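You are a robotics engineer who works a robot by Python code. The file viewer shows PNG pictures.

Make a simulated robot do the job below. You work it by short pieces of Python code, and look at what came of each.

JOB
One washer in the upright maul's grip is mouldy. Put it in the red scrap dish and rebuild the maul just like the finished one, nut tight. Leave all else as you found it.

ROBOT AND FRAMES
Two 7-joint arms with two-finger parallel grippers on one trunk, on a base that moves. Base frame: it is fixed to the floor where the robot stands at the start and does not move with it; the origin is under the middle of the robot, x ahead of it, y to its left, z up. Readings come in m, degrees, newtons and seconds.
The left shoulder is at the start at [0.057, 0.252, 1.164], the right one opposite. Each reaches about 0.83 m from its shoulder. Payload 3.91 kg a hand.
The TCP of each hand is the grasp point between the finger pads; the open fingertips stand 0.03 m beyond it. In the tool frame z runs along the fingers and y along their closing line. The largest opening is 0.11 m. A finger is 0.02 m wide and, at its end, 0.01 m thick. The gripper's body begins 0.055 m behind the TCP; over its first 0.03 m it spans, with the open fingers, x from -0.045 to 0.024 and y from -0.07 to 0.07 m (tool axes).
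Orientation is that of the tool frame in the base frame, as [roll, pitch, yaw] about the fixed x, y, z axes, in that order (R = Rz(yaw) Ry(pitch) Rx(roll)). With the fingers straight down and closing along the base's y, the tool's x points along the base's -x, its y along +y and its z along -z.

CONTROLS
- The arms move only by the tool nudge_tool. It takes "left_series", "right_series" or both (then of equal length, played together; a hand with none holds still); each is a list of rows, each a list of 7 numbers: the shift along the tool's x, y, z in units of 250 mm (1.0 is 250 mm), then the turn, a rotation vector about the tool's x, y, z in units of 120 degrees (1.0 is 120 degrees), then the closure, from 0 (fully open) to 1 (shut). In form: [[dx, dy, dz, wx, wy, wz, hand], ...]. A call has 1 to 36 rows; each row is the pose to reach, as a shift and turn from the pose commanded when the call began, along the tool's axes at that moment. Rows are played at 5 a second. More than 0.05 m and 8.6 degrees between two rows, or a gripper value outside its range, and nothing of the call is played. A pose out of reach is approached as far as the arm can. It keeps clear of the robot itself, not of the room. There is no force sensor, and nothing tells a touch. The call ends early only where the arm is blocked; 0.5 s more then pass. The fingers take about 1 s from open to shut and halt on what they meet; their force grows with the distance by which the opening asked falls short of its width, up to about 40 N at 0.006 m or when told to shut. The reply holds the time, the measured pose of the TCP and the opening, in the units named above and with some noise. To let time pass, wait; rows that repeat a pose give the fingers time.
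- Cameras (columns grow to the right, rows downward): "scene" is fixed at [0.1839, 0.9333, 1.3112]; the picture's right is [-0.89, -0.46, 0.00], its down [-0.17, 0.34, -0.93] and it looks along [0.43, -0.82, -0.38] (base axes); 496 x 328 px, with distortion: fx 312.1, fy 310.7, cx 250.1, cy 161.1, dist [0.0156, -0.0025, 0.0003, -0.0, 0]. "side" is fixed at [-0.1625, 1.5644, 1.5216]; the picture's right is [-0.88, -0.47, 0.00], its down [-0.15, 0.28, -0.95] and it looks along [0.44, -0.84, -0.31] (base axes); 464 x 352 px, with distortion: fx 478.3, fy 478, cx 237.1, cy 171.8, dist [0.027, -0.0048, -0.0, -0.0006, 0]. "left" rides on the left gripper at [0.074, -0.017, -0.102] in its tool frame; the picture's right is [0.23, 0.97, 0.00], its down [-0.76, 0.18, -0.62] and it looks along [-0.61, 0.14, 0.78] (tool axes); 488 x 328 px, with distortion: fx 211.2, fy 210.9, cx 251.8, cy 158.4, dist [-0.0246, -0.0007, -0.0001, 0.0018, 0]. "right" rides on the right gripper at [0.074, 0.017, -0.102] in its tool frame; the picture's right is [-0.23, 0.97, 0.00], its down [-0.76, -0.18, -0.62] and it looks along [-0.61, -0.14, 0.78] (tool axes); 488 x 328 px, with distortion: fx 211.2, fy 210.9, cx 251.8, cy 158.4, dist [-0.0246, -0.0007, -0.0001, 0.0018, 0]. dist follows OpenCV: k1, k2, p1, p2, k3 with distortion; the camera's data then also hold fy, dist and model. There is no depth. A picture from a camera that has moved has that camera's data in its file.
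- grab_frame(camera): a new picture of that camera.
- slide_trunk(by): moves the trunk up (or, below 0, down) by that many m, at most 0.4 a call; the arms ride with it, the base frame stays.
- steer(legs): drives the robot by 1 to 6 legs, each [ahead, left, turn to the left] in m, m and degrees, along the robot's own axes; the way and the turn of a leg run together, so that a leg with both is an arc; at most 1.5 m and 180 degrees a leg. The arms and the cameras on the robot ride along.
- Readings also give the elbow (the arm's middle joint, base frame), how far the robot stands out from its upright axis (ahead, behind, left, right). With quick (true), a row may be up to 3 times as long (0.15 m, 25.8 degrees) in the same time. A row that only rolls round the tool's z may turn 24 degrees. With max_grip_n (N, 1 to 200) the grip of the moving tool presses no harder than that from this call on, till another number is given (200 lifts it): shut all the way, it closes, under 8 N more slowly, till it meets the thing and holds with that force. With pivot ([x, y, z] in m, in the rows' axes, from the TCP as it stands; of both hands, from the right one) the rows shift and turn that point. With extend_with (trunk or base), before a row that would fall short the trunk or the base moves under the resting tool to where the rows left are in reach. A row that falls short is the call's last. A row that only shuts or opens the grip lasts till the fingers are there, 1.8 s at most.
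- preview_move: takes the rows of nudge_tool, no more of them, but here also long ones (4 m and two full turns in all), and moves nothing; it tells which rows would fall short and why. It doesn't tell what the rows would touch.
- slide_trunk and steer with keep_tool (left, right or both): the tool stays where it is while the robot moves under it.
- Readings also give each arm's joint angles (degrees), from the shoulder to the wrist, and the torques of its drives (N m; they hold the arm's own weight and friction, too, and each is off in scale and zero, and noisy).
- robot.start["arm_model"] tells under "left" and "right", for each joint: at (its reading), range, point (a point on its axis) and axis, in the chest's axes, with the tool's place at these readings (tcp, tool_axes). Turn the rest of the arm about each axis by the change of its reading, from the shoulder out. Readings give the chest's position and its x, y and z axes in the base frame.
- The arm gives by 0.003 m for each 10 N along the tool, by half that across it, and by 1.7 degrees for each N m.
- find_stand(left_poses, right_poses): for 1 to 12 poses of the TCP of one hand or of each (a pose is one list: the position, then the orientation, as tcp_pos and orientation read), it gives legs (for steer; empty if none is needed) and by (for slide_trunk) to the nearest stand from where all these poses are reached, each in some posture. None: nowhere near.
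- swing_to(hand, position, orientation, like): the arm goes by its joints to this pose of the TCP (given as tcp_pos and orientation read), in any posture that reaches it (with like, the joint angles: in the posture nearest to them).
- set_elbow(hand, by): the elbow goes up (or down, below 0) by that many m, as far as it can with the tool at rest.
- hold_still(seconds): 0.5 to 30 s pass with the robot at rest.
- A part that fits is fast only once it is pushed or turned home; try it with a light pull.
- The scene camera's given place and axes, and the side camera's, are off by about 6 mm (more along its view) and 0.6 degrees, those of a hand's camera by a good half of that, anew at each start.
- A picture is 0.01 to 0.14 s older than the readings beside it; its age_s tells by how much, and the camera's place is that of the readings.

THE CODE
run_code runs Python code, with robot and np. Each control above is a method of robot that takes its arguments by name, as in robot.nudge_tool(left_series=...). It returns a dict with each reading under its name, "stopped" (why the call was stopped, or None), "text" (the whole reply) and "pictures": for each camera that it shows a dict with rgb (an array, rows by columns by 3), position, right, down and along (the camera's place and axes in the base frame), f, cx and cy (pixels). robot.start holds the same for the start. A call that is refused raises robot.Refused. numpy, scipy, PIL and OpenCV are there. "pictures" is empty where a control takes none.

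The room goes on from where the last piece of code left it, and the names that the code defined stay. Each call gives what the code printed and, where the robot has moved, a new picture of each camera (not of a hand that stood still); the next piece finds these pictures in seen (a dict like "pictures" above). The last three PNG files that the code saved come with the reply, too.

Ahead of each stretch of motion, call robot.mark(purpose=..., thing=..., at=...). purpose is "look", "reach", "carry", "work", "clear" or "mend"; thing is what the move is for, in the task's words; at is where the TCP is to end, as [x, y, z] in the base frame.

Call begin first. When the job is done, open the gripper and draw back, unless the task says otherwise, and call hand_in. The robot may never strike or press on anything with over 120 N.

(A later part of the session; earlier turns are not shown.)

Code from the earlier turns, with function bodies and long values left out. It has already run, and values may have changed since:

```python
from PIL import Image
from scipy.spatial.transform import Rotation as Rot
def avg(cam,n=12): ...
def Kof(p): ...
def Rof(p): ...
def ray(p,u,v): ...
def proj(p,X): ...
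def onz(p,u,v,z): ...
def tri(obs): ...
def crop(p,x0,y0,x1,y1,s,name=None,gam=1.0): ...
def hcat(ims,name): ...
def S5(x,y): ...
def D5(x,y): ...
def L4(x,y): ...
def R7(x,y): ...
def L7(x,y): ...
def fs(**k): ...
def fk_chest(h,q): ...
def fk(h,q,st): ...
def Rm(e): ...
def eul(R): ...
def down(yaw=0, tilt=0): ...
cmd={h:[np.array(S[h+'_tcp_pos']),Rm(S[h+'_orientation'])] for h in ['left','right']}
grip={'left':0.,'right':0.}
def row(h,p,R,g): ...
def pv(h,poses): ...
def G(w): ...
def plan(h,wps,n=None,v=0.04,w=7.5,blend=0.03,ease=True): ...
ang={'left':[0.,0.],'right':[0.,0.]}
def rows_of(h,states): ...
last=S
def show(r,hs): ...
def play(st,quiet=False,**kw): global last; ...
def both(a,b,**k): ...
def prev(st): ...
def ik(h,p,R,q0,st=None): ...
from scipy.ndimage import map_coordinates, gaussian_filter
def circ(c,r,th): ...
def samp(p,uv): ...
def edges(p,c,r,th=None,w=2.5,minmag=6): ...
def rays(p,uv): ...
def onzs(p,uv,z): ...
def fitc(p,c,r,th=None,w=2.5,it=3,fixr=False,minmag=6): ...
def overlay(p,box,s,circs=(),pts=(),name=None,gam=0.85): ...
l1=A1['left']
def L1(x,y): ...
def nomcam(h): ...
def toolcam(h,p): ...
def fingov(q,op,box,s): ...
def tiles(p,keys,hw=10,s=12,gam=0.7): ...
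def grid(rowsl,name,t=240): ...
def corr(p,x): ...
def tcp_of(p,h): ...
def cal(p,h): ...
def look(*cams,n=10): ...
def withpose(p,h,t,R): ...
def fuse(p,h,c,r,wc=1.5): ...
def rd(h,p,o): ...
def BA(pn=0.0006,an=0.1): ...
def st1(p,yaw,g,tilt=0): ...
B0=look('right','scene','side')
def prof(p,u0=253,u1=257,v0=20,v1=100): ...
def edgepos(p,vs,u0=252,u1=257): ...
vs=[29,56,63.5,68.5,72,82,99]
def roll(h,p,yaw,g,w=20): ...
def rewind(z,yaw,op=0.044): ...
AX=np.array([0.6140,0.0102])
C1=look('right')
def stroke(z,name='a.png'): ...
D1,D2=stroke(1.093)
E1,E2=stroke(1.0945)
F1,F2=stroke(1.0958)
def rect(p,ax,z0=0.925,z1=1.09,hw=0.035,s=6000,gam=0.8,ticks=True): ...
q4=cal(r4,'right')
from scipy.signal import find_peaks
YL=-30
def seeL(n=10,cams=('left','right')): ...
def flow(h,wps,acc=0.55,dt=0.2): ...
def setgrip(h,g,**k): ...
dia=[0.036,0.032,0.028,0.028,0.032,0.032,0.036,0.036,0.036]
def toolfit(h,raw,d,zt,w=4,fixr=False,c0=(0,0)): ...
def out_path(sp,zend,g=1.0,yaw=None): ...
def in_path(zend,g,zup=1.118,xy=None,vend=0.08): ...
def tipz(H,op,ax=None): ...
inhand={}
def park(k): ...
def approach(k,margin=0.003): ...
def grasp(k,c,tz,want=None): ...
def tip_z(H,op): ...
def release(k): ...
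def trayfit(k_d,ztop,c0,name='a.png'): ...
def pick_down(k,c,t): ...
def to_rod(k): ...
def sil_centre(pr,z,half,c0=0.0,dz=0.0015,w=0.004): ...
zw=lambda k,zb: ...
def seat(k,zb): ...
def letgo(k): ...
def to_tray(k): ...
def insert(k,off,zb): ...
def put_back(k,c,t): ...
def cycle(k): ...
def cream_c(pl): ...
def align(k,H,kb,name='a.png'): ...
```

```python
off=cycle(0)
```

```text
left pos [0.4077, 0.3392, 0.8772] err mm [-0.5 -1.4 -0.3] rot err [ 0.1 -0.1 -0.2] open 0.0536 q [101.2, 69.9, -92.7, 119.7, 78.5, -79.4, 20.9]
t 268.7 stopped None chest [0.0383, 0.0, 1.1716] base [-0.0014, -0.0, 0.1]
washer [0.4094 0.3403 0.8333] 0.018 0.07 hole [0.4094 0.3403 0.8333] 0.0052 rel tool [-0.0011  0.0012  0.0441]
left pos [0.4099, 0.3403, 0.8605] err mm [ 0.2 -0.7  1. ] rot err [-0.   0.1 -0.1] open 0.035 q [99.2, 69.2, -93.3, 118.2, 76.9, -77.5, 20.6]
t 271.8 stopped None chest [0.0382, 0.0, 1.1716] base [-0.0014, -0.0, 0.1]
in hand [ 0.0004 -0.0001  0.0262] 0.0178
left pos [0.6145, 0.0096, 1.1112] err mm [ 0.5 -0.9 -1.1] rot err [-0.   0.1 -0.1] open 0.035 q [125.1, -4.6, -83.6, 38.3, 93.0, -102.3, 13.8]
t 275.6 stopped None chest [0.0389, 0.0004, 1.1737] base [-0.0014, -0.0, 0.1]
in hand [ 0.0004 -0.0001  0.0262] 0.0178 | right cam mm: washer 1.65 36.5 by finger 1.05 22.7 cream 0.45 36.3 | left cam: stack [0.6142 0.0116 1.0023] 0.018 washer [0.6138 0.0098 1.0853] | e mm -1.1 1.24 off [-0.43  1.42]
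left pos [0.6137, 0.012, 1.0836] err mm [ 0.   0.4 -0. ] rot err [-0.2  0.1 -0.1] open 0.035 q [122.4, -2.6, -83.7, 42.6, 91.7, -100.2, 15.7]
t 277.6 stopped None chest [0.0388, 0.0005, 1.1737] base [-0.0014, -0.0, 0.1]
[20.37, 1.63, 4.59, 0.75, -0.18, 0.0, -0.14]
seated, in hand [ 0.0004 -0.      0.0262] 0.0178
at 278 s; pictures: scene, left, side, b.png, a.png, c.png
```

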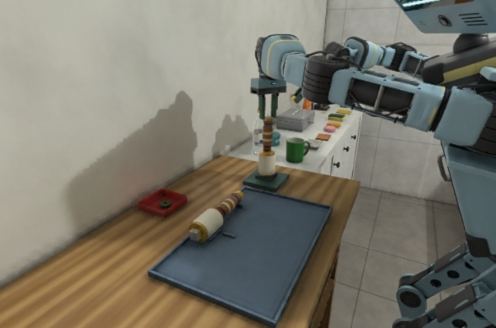

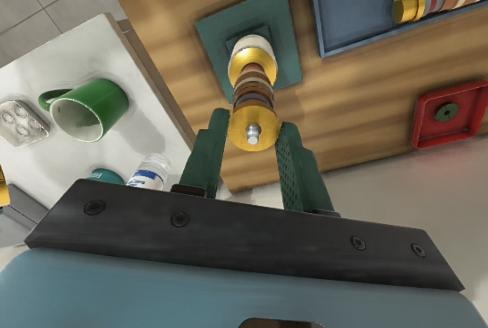

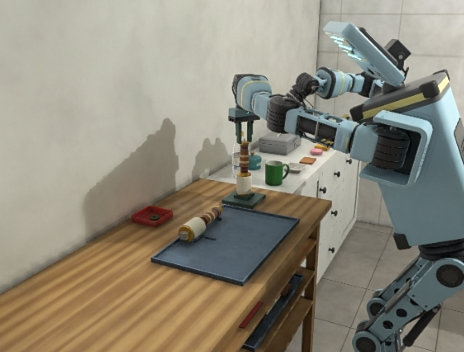

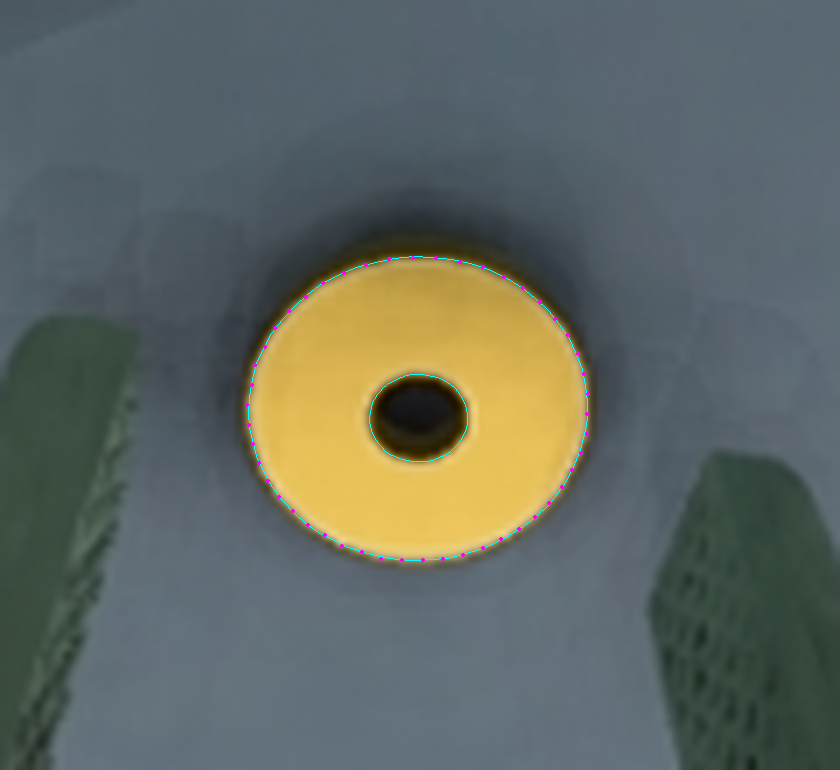

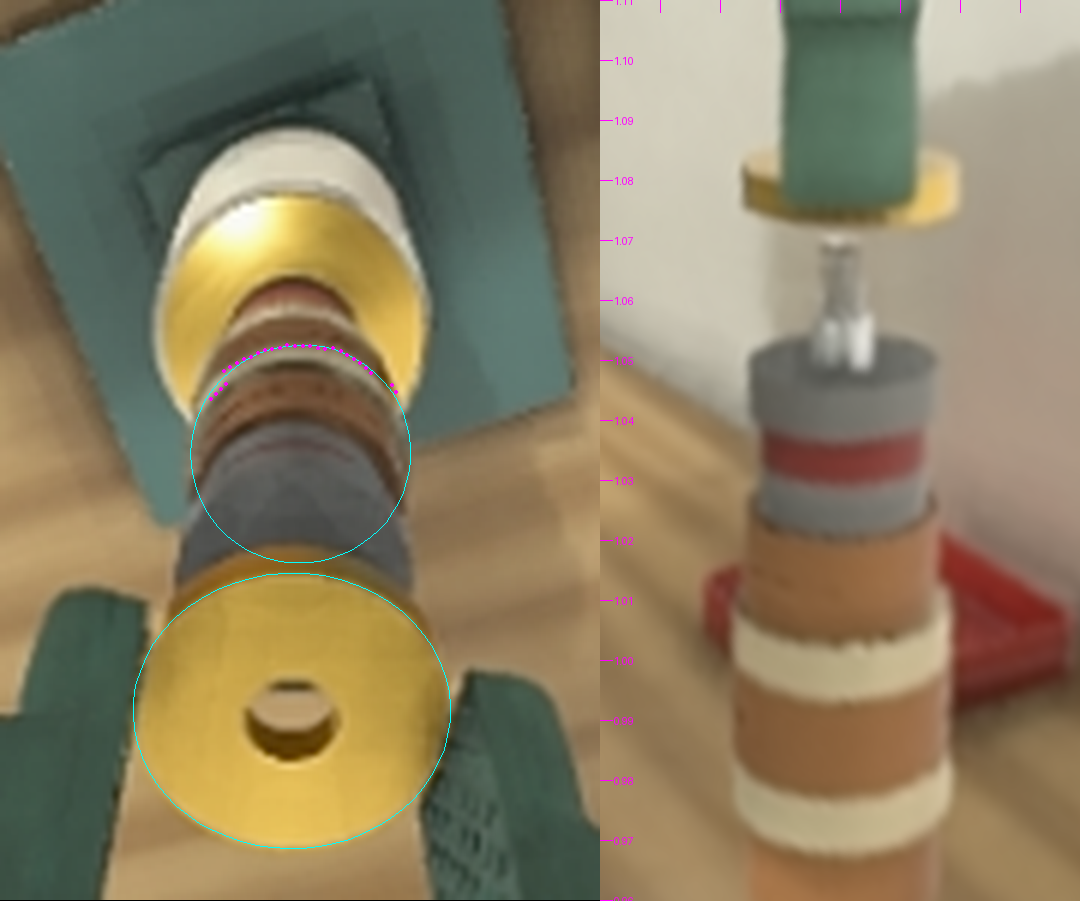

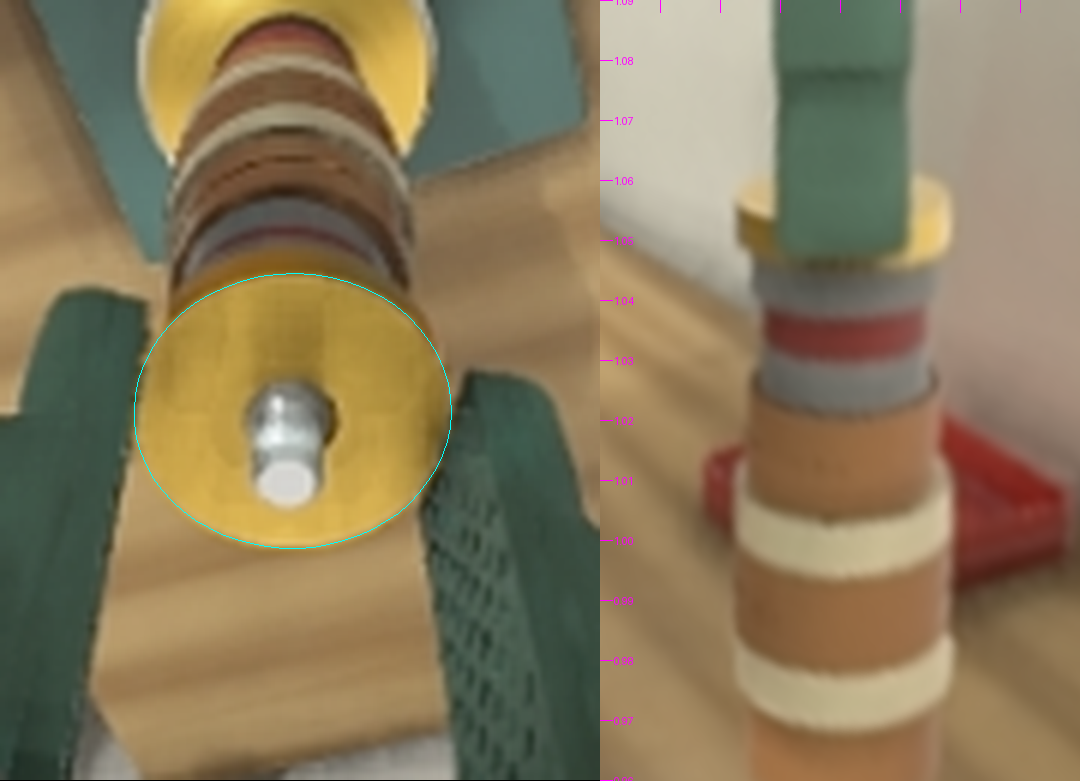

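```python
LP=([0.565,0.195,1.115],-38,42)
p0=cmd['left'][0]
wps=[([*p0[:2],1.128],YL,0,G(0.05),0.1,0.014),([0.60,0.075,1.128],-33,12,G(0.055),0.15,0.03),(*LP,G(0.06),0.17,0)]
g0=grip['left']; grip['left']=G(0.05); st={'left':flow('left',wps)}; grip['left']=g0
r=prev(st)
if 'every row' in r['text']:
    robot.mark(purpose='clear',thing='brass washer',at=LP[0])
    setgrip('left',G(0.05),quiet=True)
    play(st)
    H=seeL()
    fin=crop(l1,180,112,290,162,9).rotate(-90+7,expand=True,resample=Image.BICUBIC)
    hcat([rect(q4,AX,s=6000)[0],rect(H['r'],AX,s=6000)[0],rect(H['l'],AX,s=6000)[0],fin],'a.png')
    T,(cn,rn,uv,e)=toolfit('right',H['rraw'],0.029,0.017,w=3); print(cn,rn,e)
    T2,(cn2,rn2,uv2,e)=toolfit('right',F2['right'],0.029,0.017,w=3); print(cn2,rn2,e)
    hcat([overlay(T,(215,85,295,165),8,[(cn,rn)],uv),overlay(T2,(215,85,295,165),8,[(cn2,rn2)],uv2)],'b.png')
```

```text
every row is in reach
left pos [0.5638, 0.1932, 1.1158] err mm [-1.2 -1.8  0.8] rot err [ 0.1 -0.   0.2] open 0.0594 q [115.6, 53.8, -74.6, 109.8, 82.4, -65.4, 20.2]
t 281.1 stopped None chest [0.0395, -0.0004, 1.1694] base [-0.0014, -0.0, 0.1]
[ 0.00030068 -0.00013336  0.017     ] 0.014103873625306186 0.14452812252127145
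[3.24406111e-04 8.37644394e-05 1.70000000e-02] 0.014361972589481862 0.07770210531062548
at 281 s; pictures: scene, left, side, a.png, b.png
```

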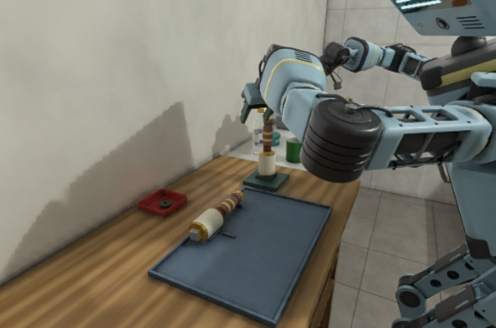

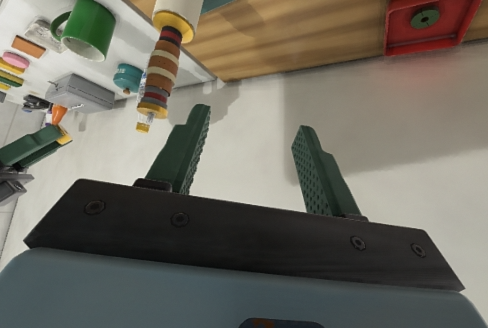

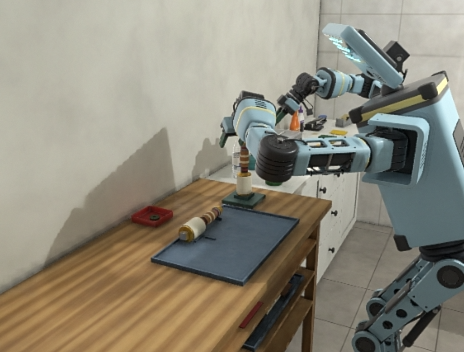

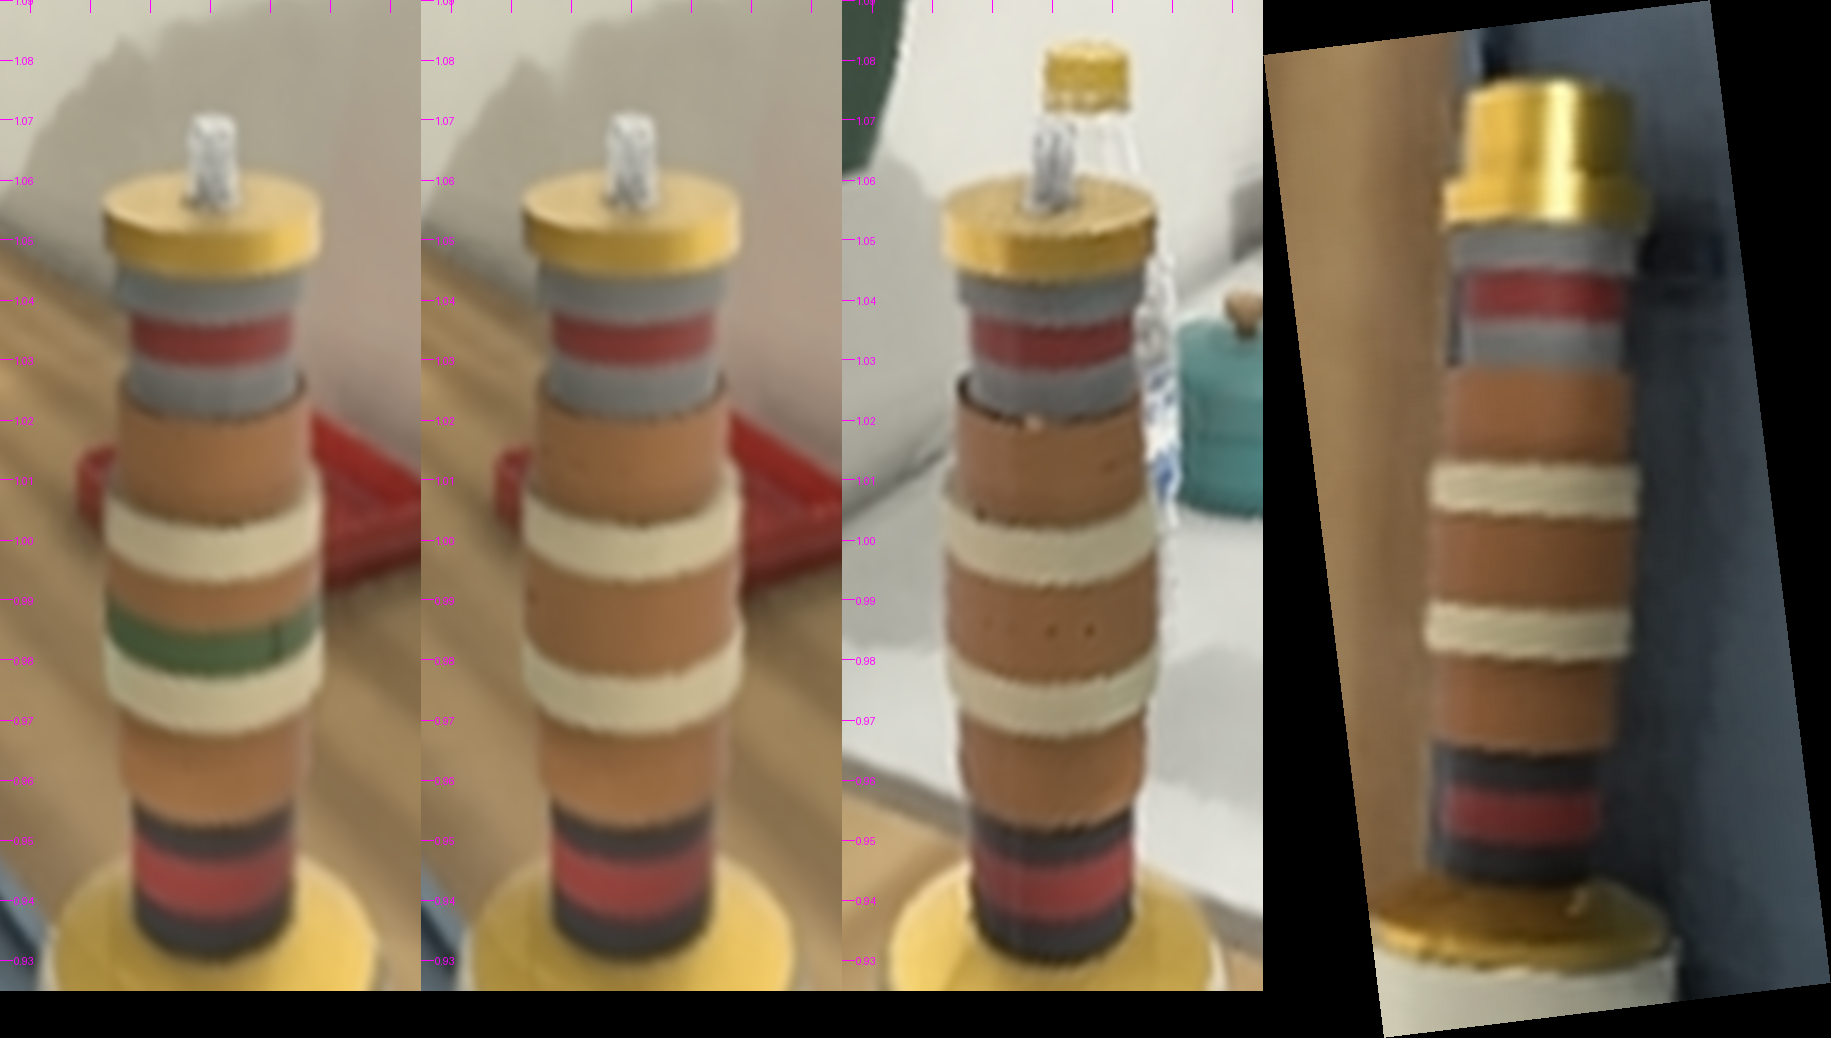

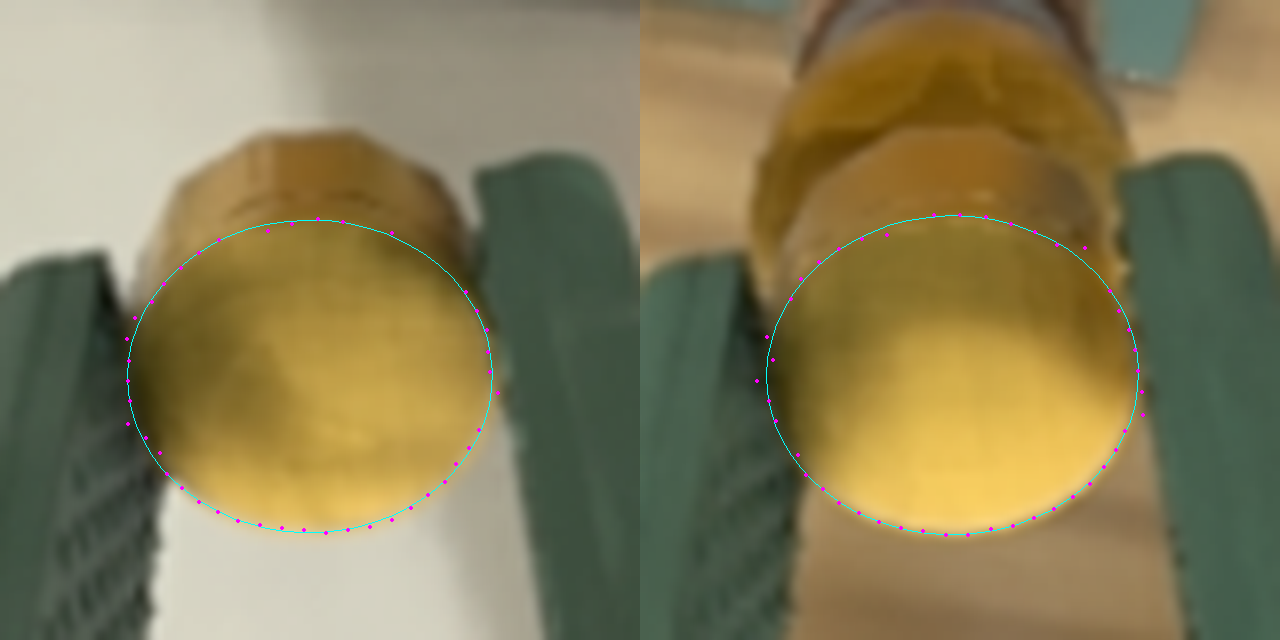

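```python
NX=np.array([0.6142,0.0104])
wps=[([0.605,-0.06,1.135],28,10,1.0,0.16,0.03),([*NX,1.134],25,0,1.0,0.11,0.014),([*NX,1.112],25,0,1.0,0.05,0)]
st={'right':flow('right',wps)}; print(st['right'][:,:5].round(3).tolist())
r=prev(st)
if 'every row' in r['text']:
    robot.mark(purpose='carry',thing='nut onto the rod',at=[*NX,1.112])
    play(st); print(last['right_joint torques'])
    H=seeL()
    cb,rb,uv,e=fitc(H['r'],[*AX,1.0568],0.018,th=np.radians(np.linspace(192-70,192+70,30)),w=2.5,fixr=True); print(cb,e)
    cc=fitc(H['r'],[*AX,1.0023],0.018,th=np.radians(np.linspace(192-55,192+55,30)),w=1.5,fixr=True)[0]; print(cc)
    t,R=tcp_of(H['rraw'],'right'); print('nut',t+R@cn2)
    print('left cam: brass',sil_centre(H['l'],1.053,0.018,w=0.003),'nut',sil_centre(H['l'],1.087,0.0145,dz=0.004,w=0.002),'finger',sil_centre(H['l'],1.102,0.011,dz=0.003,w=0.003))
    hcat([overlay(H['r'],(205,20,305,160),6,[(cb,rb),(cc,0.018)],uv),rect(H['l'],AX,z0=1.0,z1=1.12,hw=0.04,s=7000)[0]],'a.png')
```

```text
[[0.572, -0.164, 1.111, 37.457, 40.263], [0.577, -0.148, 1.115, 35.974, 35.517], [0.583, -0.13, 1.119, 34.363, 30.361], [0.588, -0.112, 1.123, 32.751, 25.204], [0.594, -0.095, 1.127, 31.14, 20.048], [0.6, -0.077, 1.131, 29.529, 14.892], [0.605, -0.057, 1.134, 28.059, 10.147], [0.608, -0.034, 1.135, 26.882, 6.274], [0.611, -0.012, 1.134, 25.967, 3.224], [0.614, 0.007, 1.131, 25.16, 0.534], [0.614, 0.01, 1.12, 25.0, 0.0], [0.614, 0.01, 1.112, 25.0, 0.0]]
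every row is in reach
right pos [0.6135, 0.0102, 1.1131] err mm [-0.7 -0.2  1.1] rot err [ 0.2 -0.2  0.1] open 0.0284 q [131.0, -8.3, -97.5, 34.0, -72.6, 97.9, -162.7]
t 284.0 stopped None chest [0.0394, -0.0002, 1.1695] base [-0.0014, -0.0, 0.1]
[29.58, 3.16, 6.13, -2.8, 0.09, 0.14, -0.16]
[0.61474023 0.01048702 1.0568    ] 0.14848854710787507
[0.61467308 0.01067093 1.0023    ]
nut [0.61340835 0.00998983 1.09588145]
left cam: brass (np.float64(-0.0003500000000001783), np.float64(0.03549999999999978)) nut (np.float64(0.0009499999999998138), np.float64(0.029299999999999823)) finger (np.float64(-0.0001500000000001795), np.float64(0.025499999999999846))
at 284 s; pictures: scene, right, side, a.png
```

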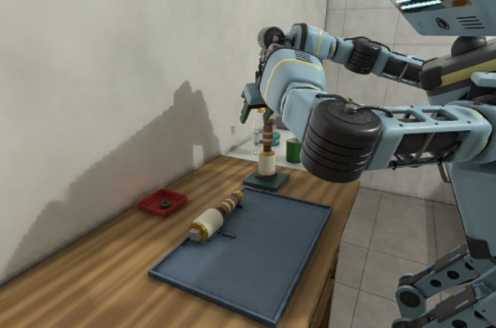

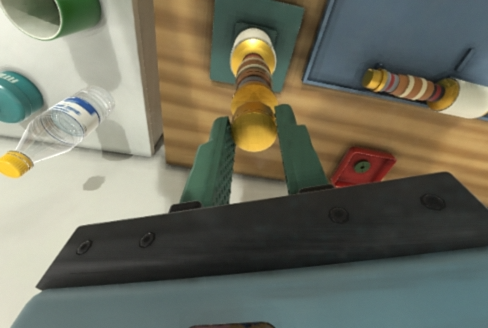

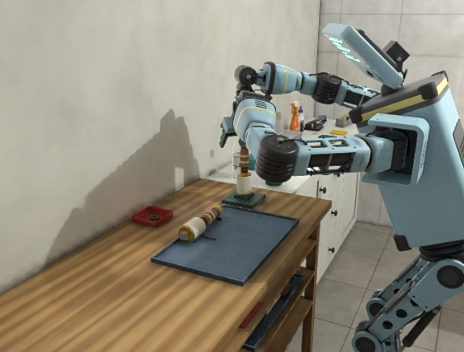

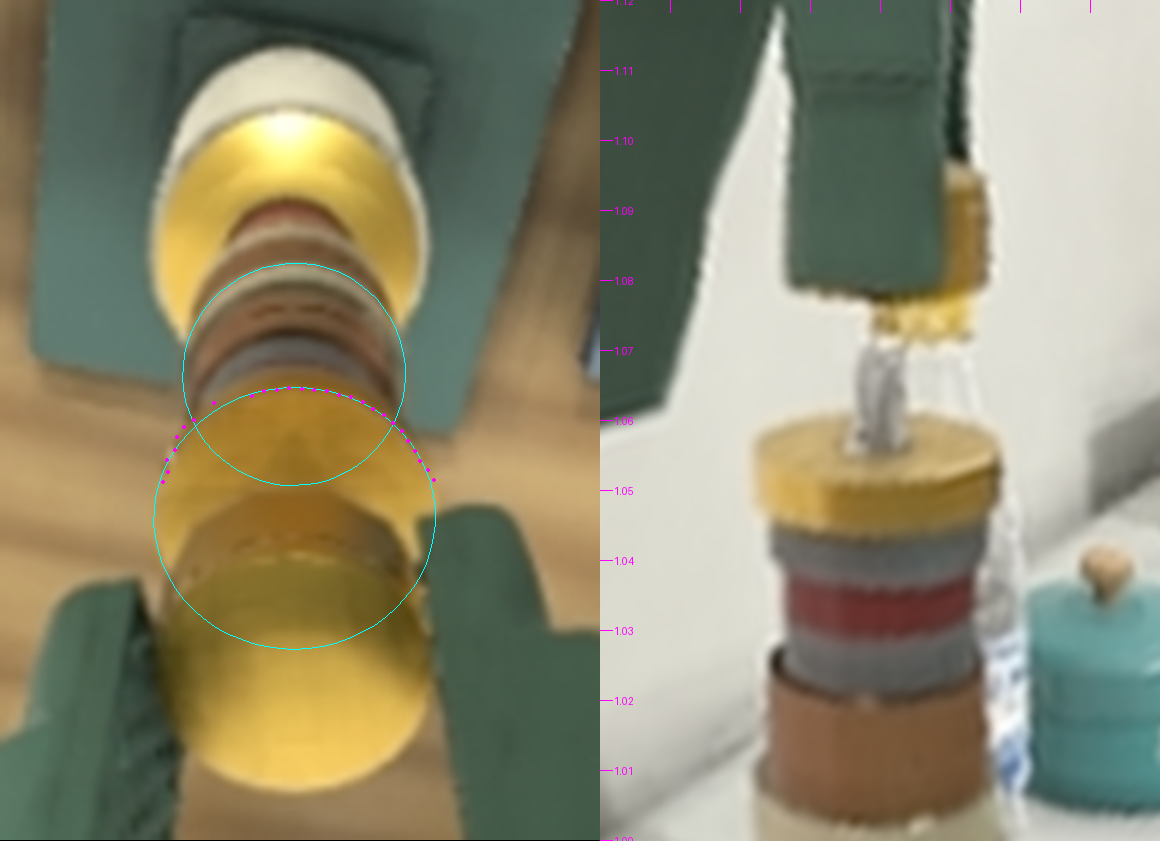

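```python
NX=NX+np.array([0.0005,0.0002])
robot.mark(purpose='work',thing='nut: set it on the thread',at=[*NX,1.0955])
play({'right':flow('right',[([*NX,1.109],25,0,1.0,0.02,0.002),([*NX,1.0955],25,0,1.0,0.018,0)])}); print(last['right_joint torques'])
H=seeL()
def nutview(H,name='a.png'):
    hcat([crop(H['r'],205,20,305,160,6,None,0.8),rect(H['l'],AX,z0=1.0,z1=1.12,hw=0.04,s=7000)[0]],name)
    print('edges',edgepos(H['r'],vs))
nutview(H)
```

```text
right pos [0.6128, 0.011, 1.097] err mm [-1.9  0.4  1.5] rot err [ 0.2 -0.2  0.1] open 0.0284 q [129.7, -7.6, -97.8, 35.8, -73.1, 96.3, -161.8]
t 285.2 stopped None chest [0.0394, -0.0004, 1.1695] base [-0.0014, -0.0, 0.1]
[28.75, 2.65, 5.93, -3.27, 0.06, 0.14, -0.3]
edges [28.5, 54.8, 62.45, 67.65, 70.85, 81.5, 100.15]
at 285 s; pictures: scene, right, side, a.png
```

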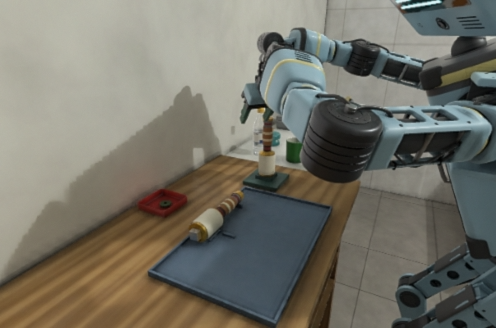

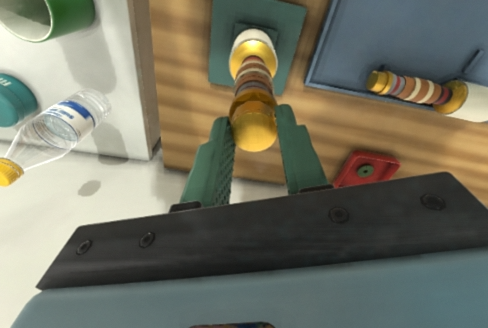

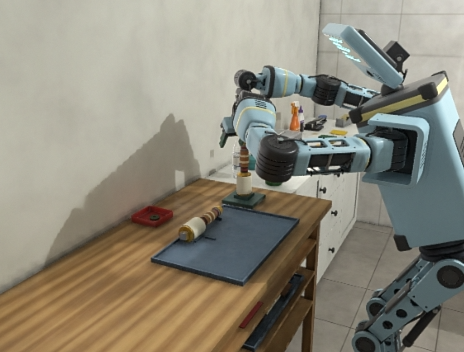

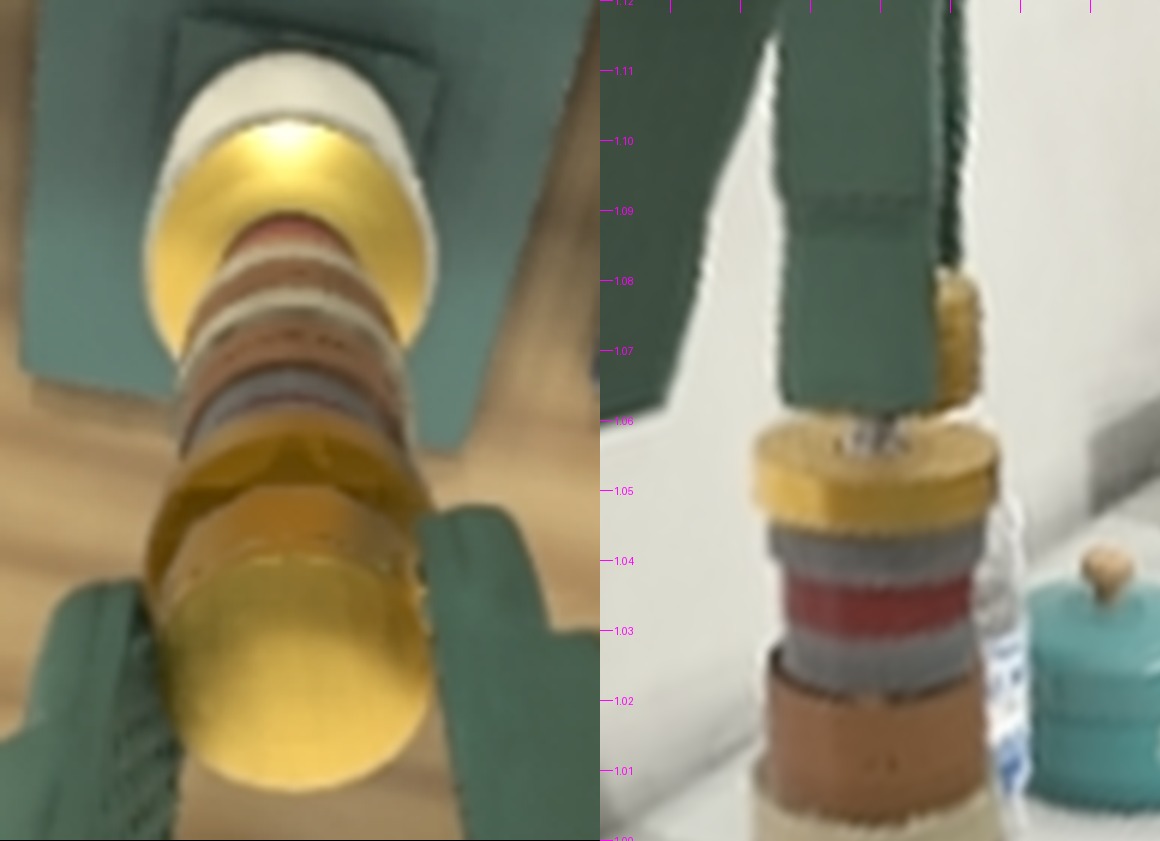

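```python
NX=np.array([0.6143,0.0104])
robot.mark(purpose='work',thing='nut: screw on',at=[*NX,1.0935])
play({'right':plan('right',[([*NX,1.0945],-15,0,1.0),([*NX,1.0935],-295,0,1.0)],w=17,blend=0.0001)}); print(last['right_joint torques'])
H=seeL(); nutview(H)
```

```text
right pos [0.614, 0.0103, 1.0961] err mm [-0.3 -0.1  2.6] rot err [ 0.3 -0.1 -0.2] open 0.0284 q [137.8, -10.4, -123.4, 36.1, -46.7, 88.7, 154.2]
t 289.8 stopped None chest [0.0399, 0.0001, 1.1676] base [-0.0014, -0.0, 0.1]
[27.26, 3.8, 3.76, -4.95, 0.06, 0.21, -0.15]
edges [29.4, 55.55, 63.5, 68.6, 71.5, 82.1, 100.15]
at 290 s; pictures: scene, right, side, a.png
```

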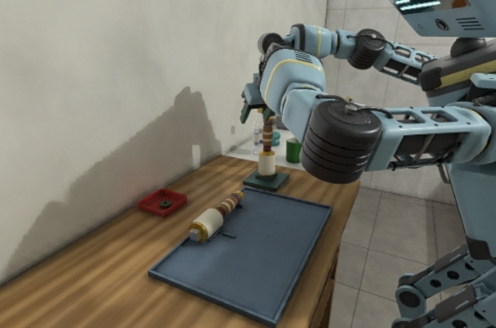

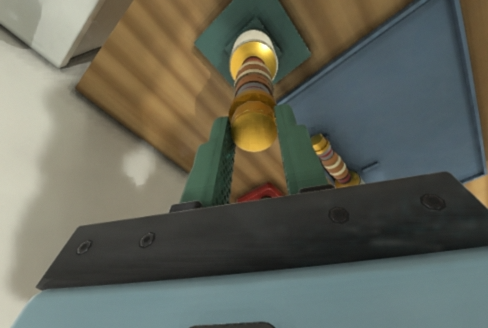

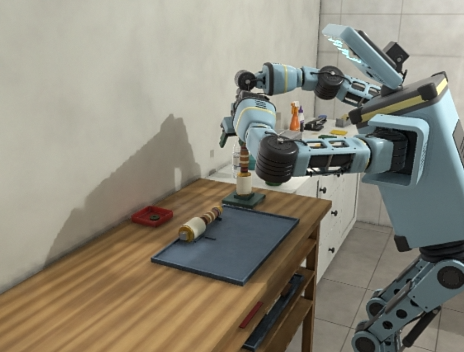

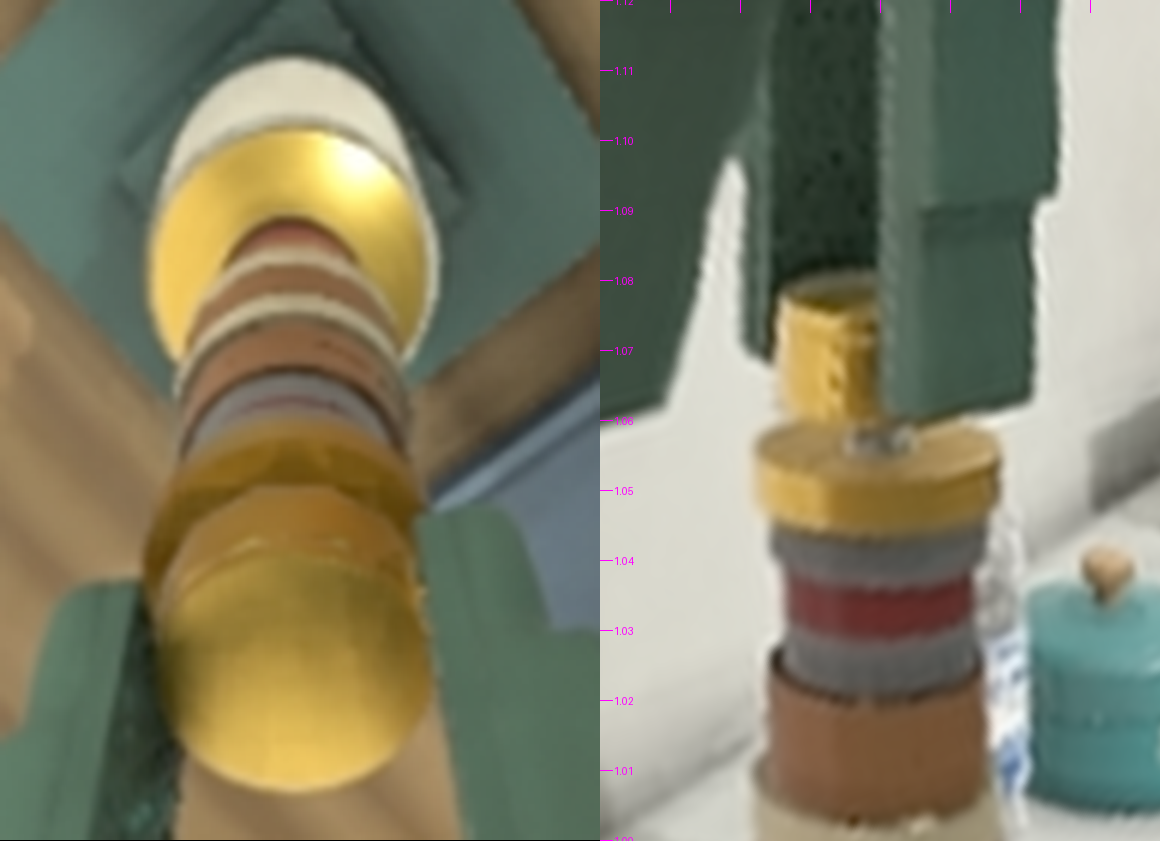

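```python
def nut_top(H):
    I,im,a,z=rect(H['l'],AX,z0=1.05,z1=1.09,hw=0.02,s=10000,ticks=False)
    col=im[:,(a>-0.009)&(a<-0.004)].mean(1); y=col[:,0]-col[:,2]
    return z[np.argmax(y>np.max(y[:280])*0.55)]
print('nut near top edge',nut_top(H))
def regrip(z,yaw=25,op=0.044):
    p=cmd['right'][0]; y0=ang['right'][0]
    play({'right':np.array([st1(p,y0,G(op))])},quiet=True)
    play({'right':roll('right',[*NX,z],yaw,G(op),22)},quiet=True)
    play({'right':np.array([st1([*NX,z],yaw,1.0)])},quiet=True)
def screw(z,yaw=-295):
    robot.mark(purpose='work',thing='nut: screw on',at=[*NX,z-0.0015])
    regrip(z)
    play({'right':roll('right',[*NX,z-0.0017*(25-yaw)/320],yaw,1.0,19)}); print(last['right_joint torques'])
    H=seeL(); print('nut near top edge',nut_top(H)); return H
H=screw(1.0940); nutview(H,'a.png')
H=screw(1.0927); nutview(H,'b.png')
```

```text
nut near top edge 1.0761000000000016
right pos [0.6136, 0.011, 1.0933] err mm [-0.7  0.6  1. ] rot err [-0.1 -0.  -0.1] open 0.0278 q [136.3, -10.1, -120.6, 36.1, -50.1, 89.2, 154.9]
t 299.1 stopped None chest [0.0397, 0.0006, 1.1692] base [-0.0014, -0.0, 0.1]
[27.23, 3.14, 4.51, -4.69, 0.21, 0.2, -0.19]
nut near top edge 1.0746000000000018
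edges [30.15, 56.6, 64.6, 69.55, 72.7, 81.5, 97.8]
right pos [0.6141, 0.0104, 1.0909] err mm [-0.2  0.  -0.1] rot err [0.  0.  0.1] open 0.0278 q [136.5, -10.3, -122.3, 36.1, -48.3, 88.7, 154.3]
t 308.3 stopped None chest [0.0399, 0.0005, 1.1693] base [-0.0014, -0.0, 0.1]
[30.23, 3.33, 4.84, -5.68, 0.18, 0.09, -0.16]
nut near top edge 1.0737000000000019
edges [30.15, 57.15, 62.55, 69.65, 70.85, 82.6, 98.1]
at 308 s; pictures: scene, right, side, a.png, b.png
```

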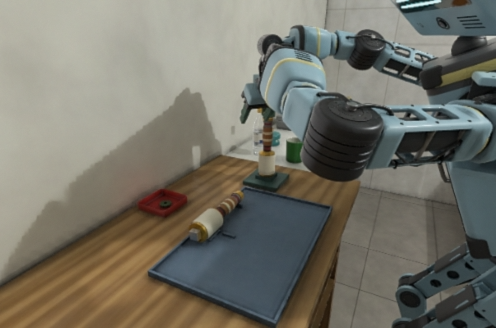

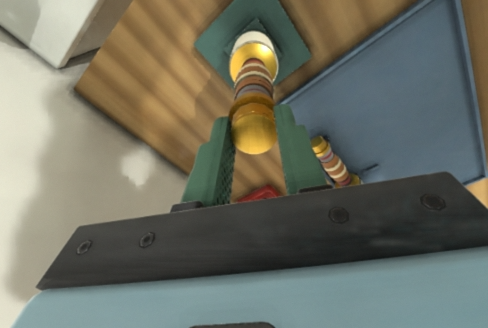

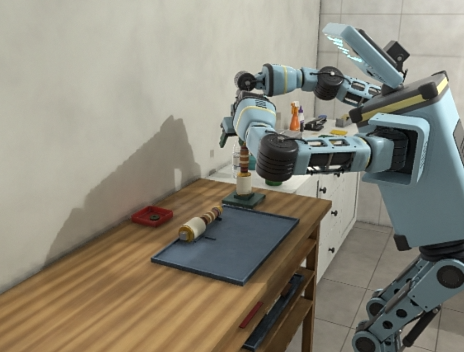

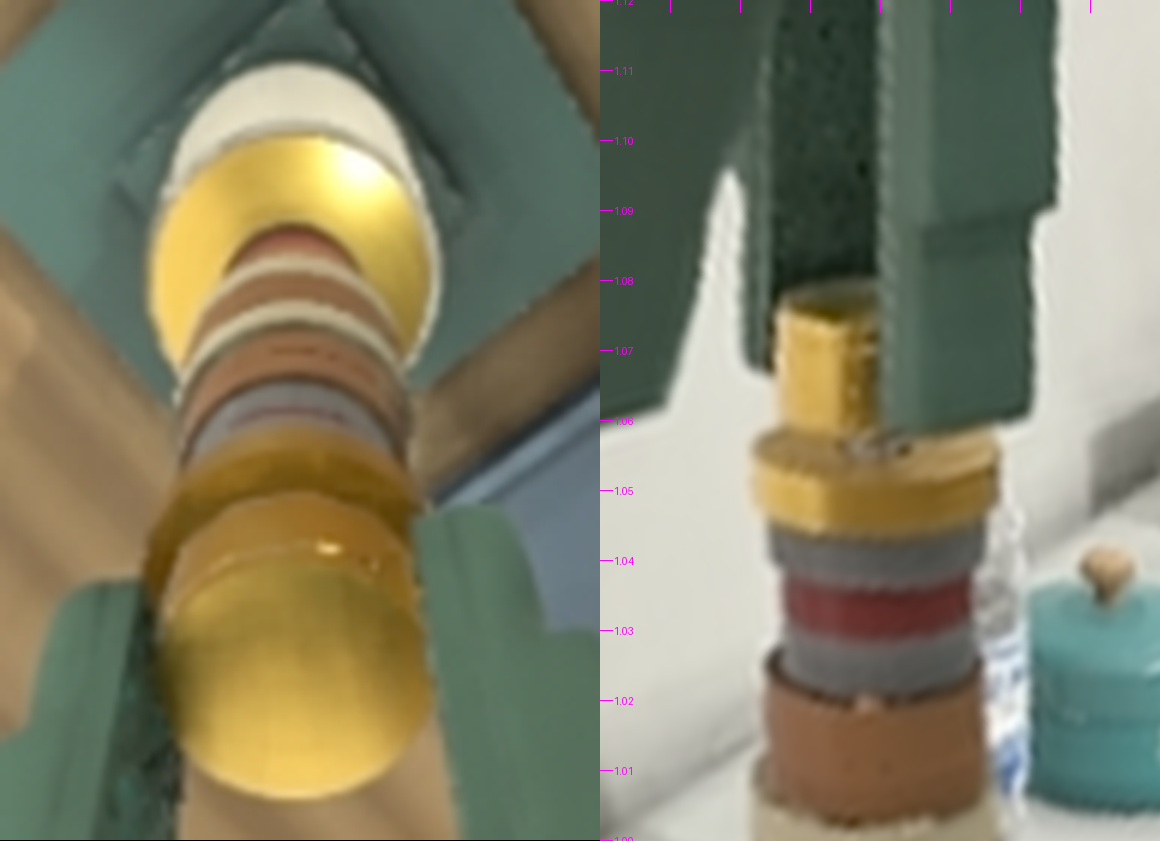

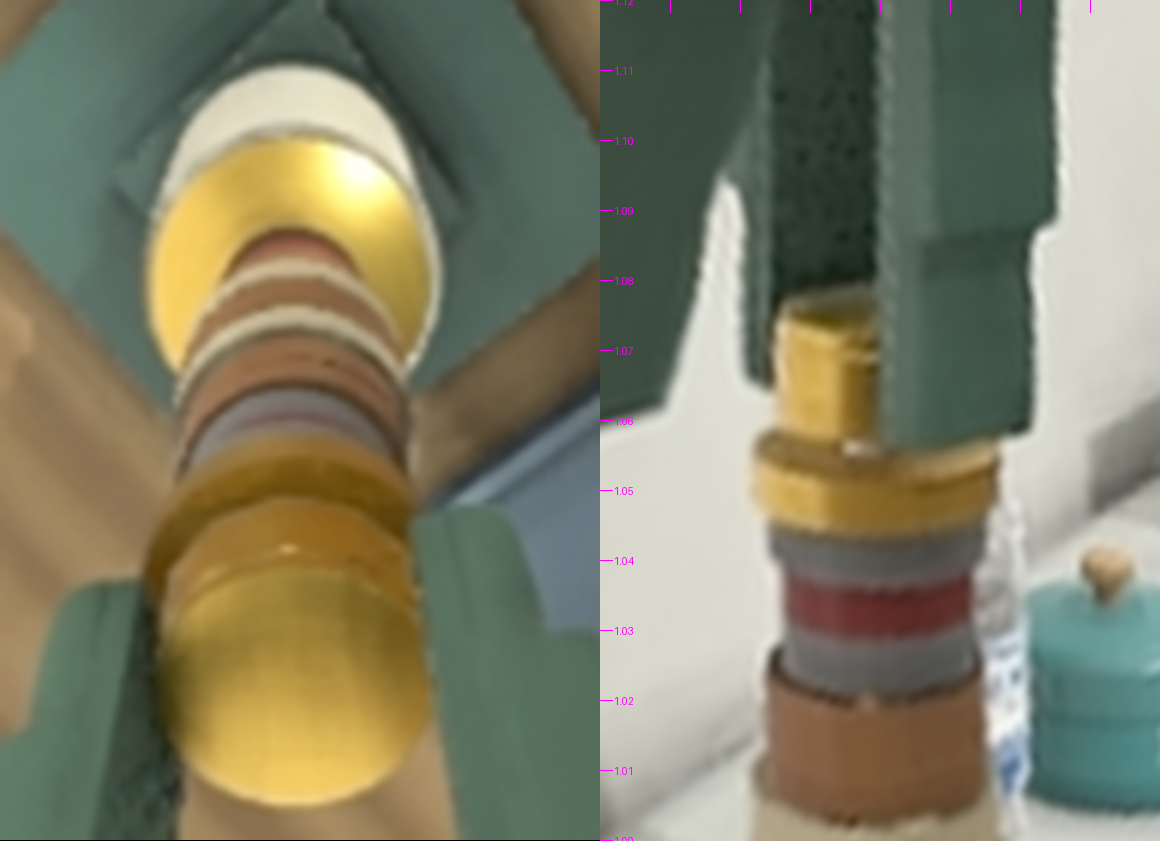

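```python
H=screw(1.0925); nutview(H,'a.png')
def vprof(p,v0,v1):
    a=p['rgbf'][:,252:257].mean(1); x=np.arange(v0,v1,0.05); f=np.stack([map_coordinates(a[:,k],[x],order=3) for k in range(3)],1); g=np.linalg.norm(f[20:]-f[:-20],axis=1); xx=x[10:-10]
    pk,_=find_peaks(g,height=6,distance=20); return [round(float(xx[i]),2) for i in pk]
for nm,p in [('orig tight',B0['right']),('after 1',C1['right']),('after 2',D1['right']),('after 3',E1['right']),('after 4',F1['right']),('now',H['r'])]: print(nm,vprof(p,60,160))
```

```text
right pos [0.6144, 0.01, 1.0911] err mm [ 0.1 -0.4  0.3] rot err [-0.1 -0.  -0.4] open 0.0277 q [136.1, -10.2, -121.0, 35.9, -49.8, 89.2, 155.1]
t 317.8 stopped None chest [0.0394, -0.0006, 1.1711] base [-0.0014, -0.0, 0.1]
[27.38, 2.83, 4.23, -4.61, 0.25, 0.17, -0.18]
nut near top edge 1.072500000000002
edges [30.15, 57.15, 62.55, 69.65, 70.85, 82.35, 97.8]
orig tight [60.8, 63.55, 65.8, 68.5, 71.55, 74.4, 80.55, 82.75, 86.35, 87.8, 89.7, 93.85, 99.35, 107.25, 108.8, 110.55, 127.85, 129.55, 133.15, 135.05, 138.2, 143.2, 150.6, 152.8]
after 1 [61.5, 63.75, 66.1, 68.6, 71.65, 74.25, 80.7, 82.95, 86.5, 88.45, 89.95, 93.55, 96.05, 100.45, 103.15, 111.55, 119.45, 124.25, 128.0, 129.05, 134.2, 138.4, 143.55, 149.4, 151.35]
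after 2 [61.5, 64.5, 66.6, 69.35, 72.45, 74.6, 81.3, 83.45, 87.2, 88.65, 90.3, 93.6, 96.3, 101.4, 109.35, 129.5, 135.35, 138.05, 140.85, 144.45, 150.3, 152.25]
after 3 [61.45, 64.45, 66.5, 68.75, 72.25, 74.75, 77.7, 80.8, 83.05, 86.45, 88.35, 93.5, 96.45, 101.05, 109.35, 110.75, 129.25, 131.1, 135.45, 138.45, 140.4, 144.5, 150.45, 152.35]
after 4 [63.45, 65.45, 67.75, 70.7, 73.15, 77.95, 79.55, 81.8, 85.25, 86.6, 88.2, 91.8, 94.65, 100.5, 111.45, 119.35, 124.25, 127.95, 129.4, 135.15, 138.3, 143.55, 151.45]
now [62.55, 65.5, 70.5, 73.55, 75.8, 78.3, 79.7, 82.35, 84.4, 87.95, 89.6, 91.55, 95.6, 101.45, 102.85, 103.95, 109.3, 110.65, 112.4, 124.6, 129.25, 131.25, 135.3, 137.65, 141.2, 144.5, 150.25, 152.05]
at 318 s; pictures: scene, side, a.png
```

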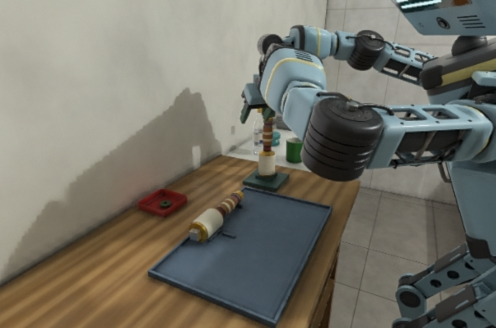

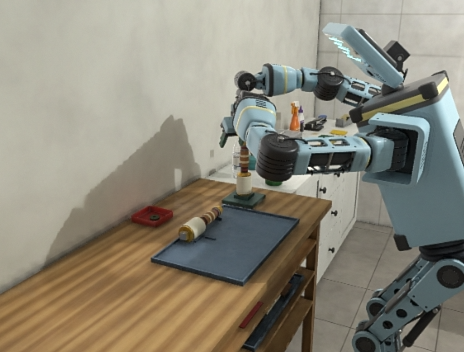

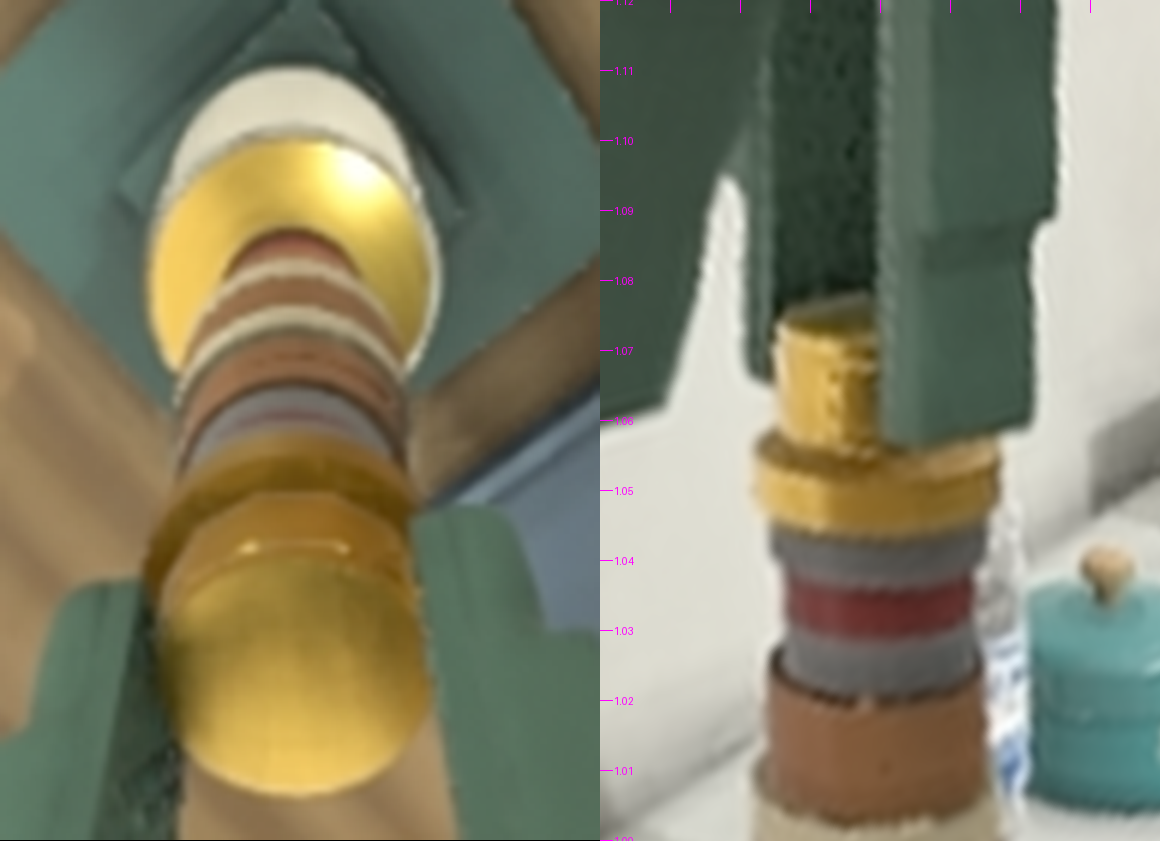

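```python
def stand_shift(ref):
    s=avg('side',6); a=s['rgbf'][192:212,218:270]; b=ref['rgbf'][192:212,218:270]
    a=a/a.mean();b=b/b.mean(); return float(np.abs(a-b).mean())
REF=avg('side',10); print('noise',stand_shift(REF))
def yawerr(): return np.degrees(Rot.from_matrix(Rm(last['right_orientation'])@cmd['right'][1].T).as_rotvec())[2]
def tighten(z,yaws):
    for y in yaws:
        play({'right':roll('right',[*NX,z-0.0013*(25-y)/320],y,1.0,17)},quiet=True)
        tq=last['right_joint torques'][6]; ss=stand_shift(REF)
        print(y,'j7 torque',tq,'yaw err %.2f'%yawerr(),'open',last['right_opening'],'stand %.3f'%ss)
        if tq>0.1 or ss>0.05: return y
    return None
robot.mark(purpose='work',thing='nut: tighten',at=[*NX,1.091])
regrip(1.092)
yb=tighten(1.092,[-100,-165,-230,-295])
H=seeL(); print(nut_top(H)); nutview(H)
```

```text
noise 0.00477150815886169
-100 j7 torque -0.16 yaw err -0.10 open 0.0284 stand 0.018
-165 j7 torque 0.3 yaw err 0.70 open 0.029 stand 0.018
1.0581000000000036
edges [30.0, 56.55, 64.55, 68.75, 72.3, 81.2, 100.15]
at 327 s; pictures: scene, right, side, a.png
```

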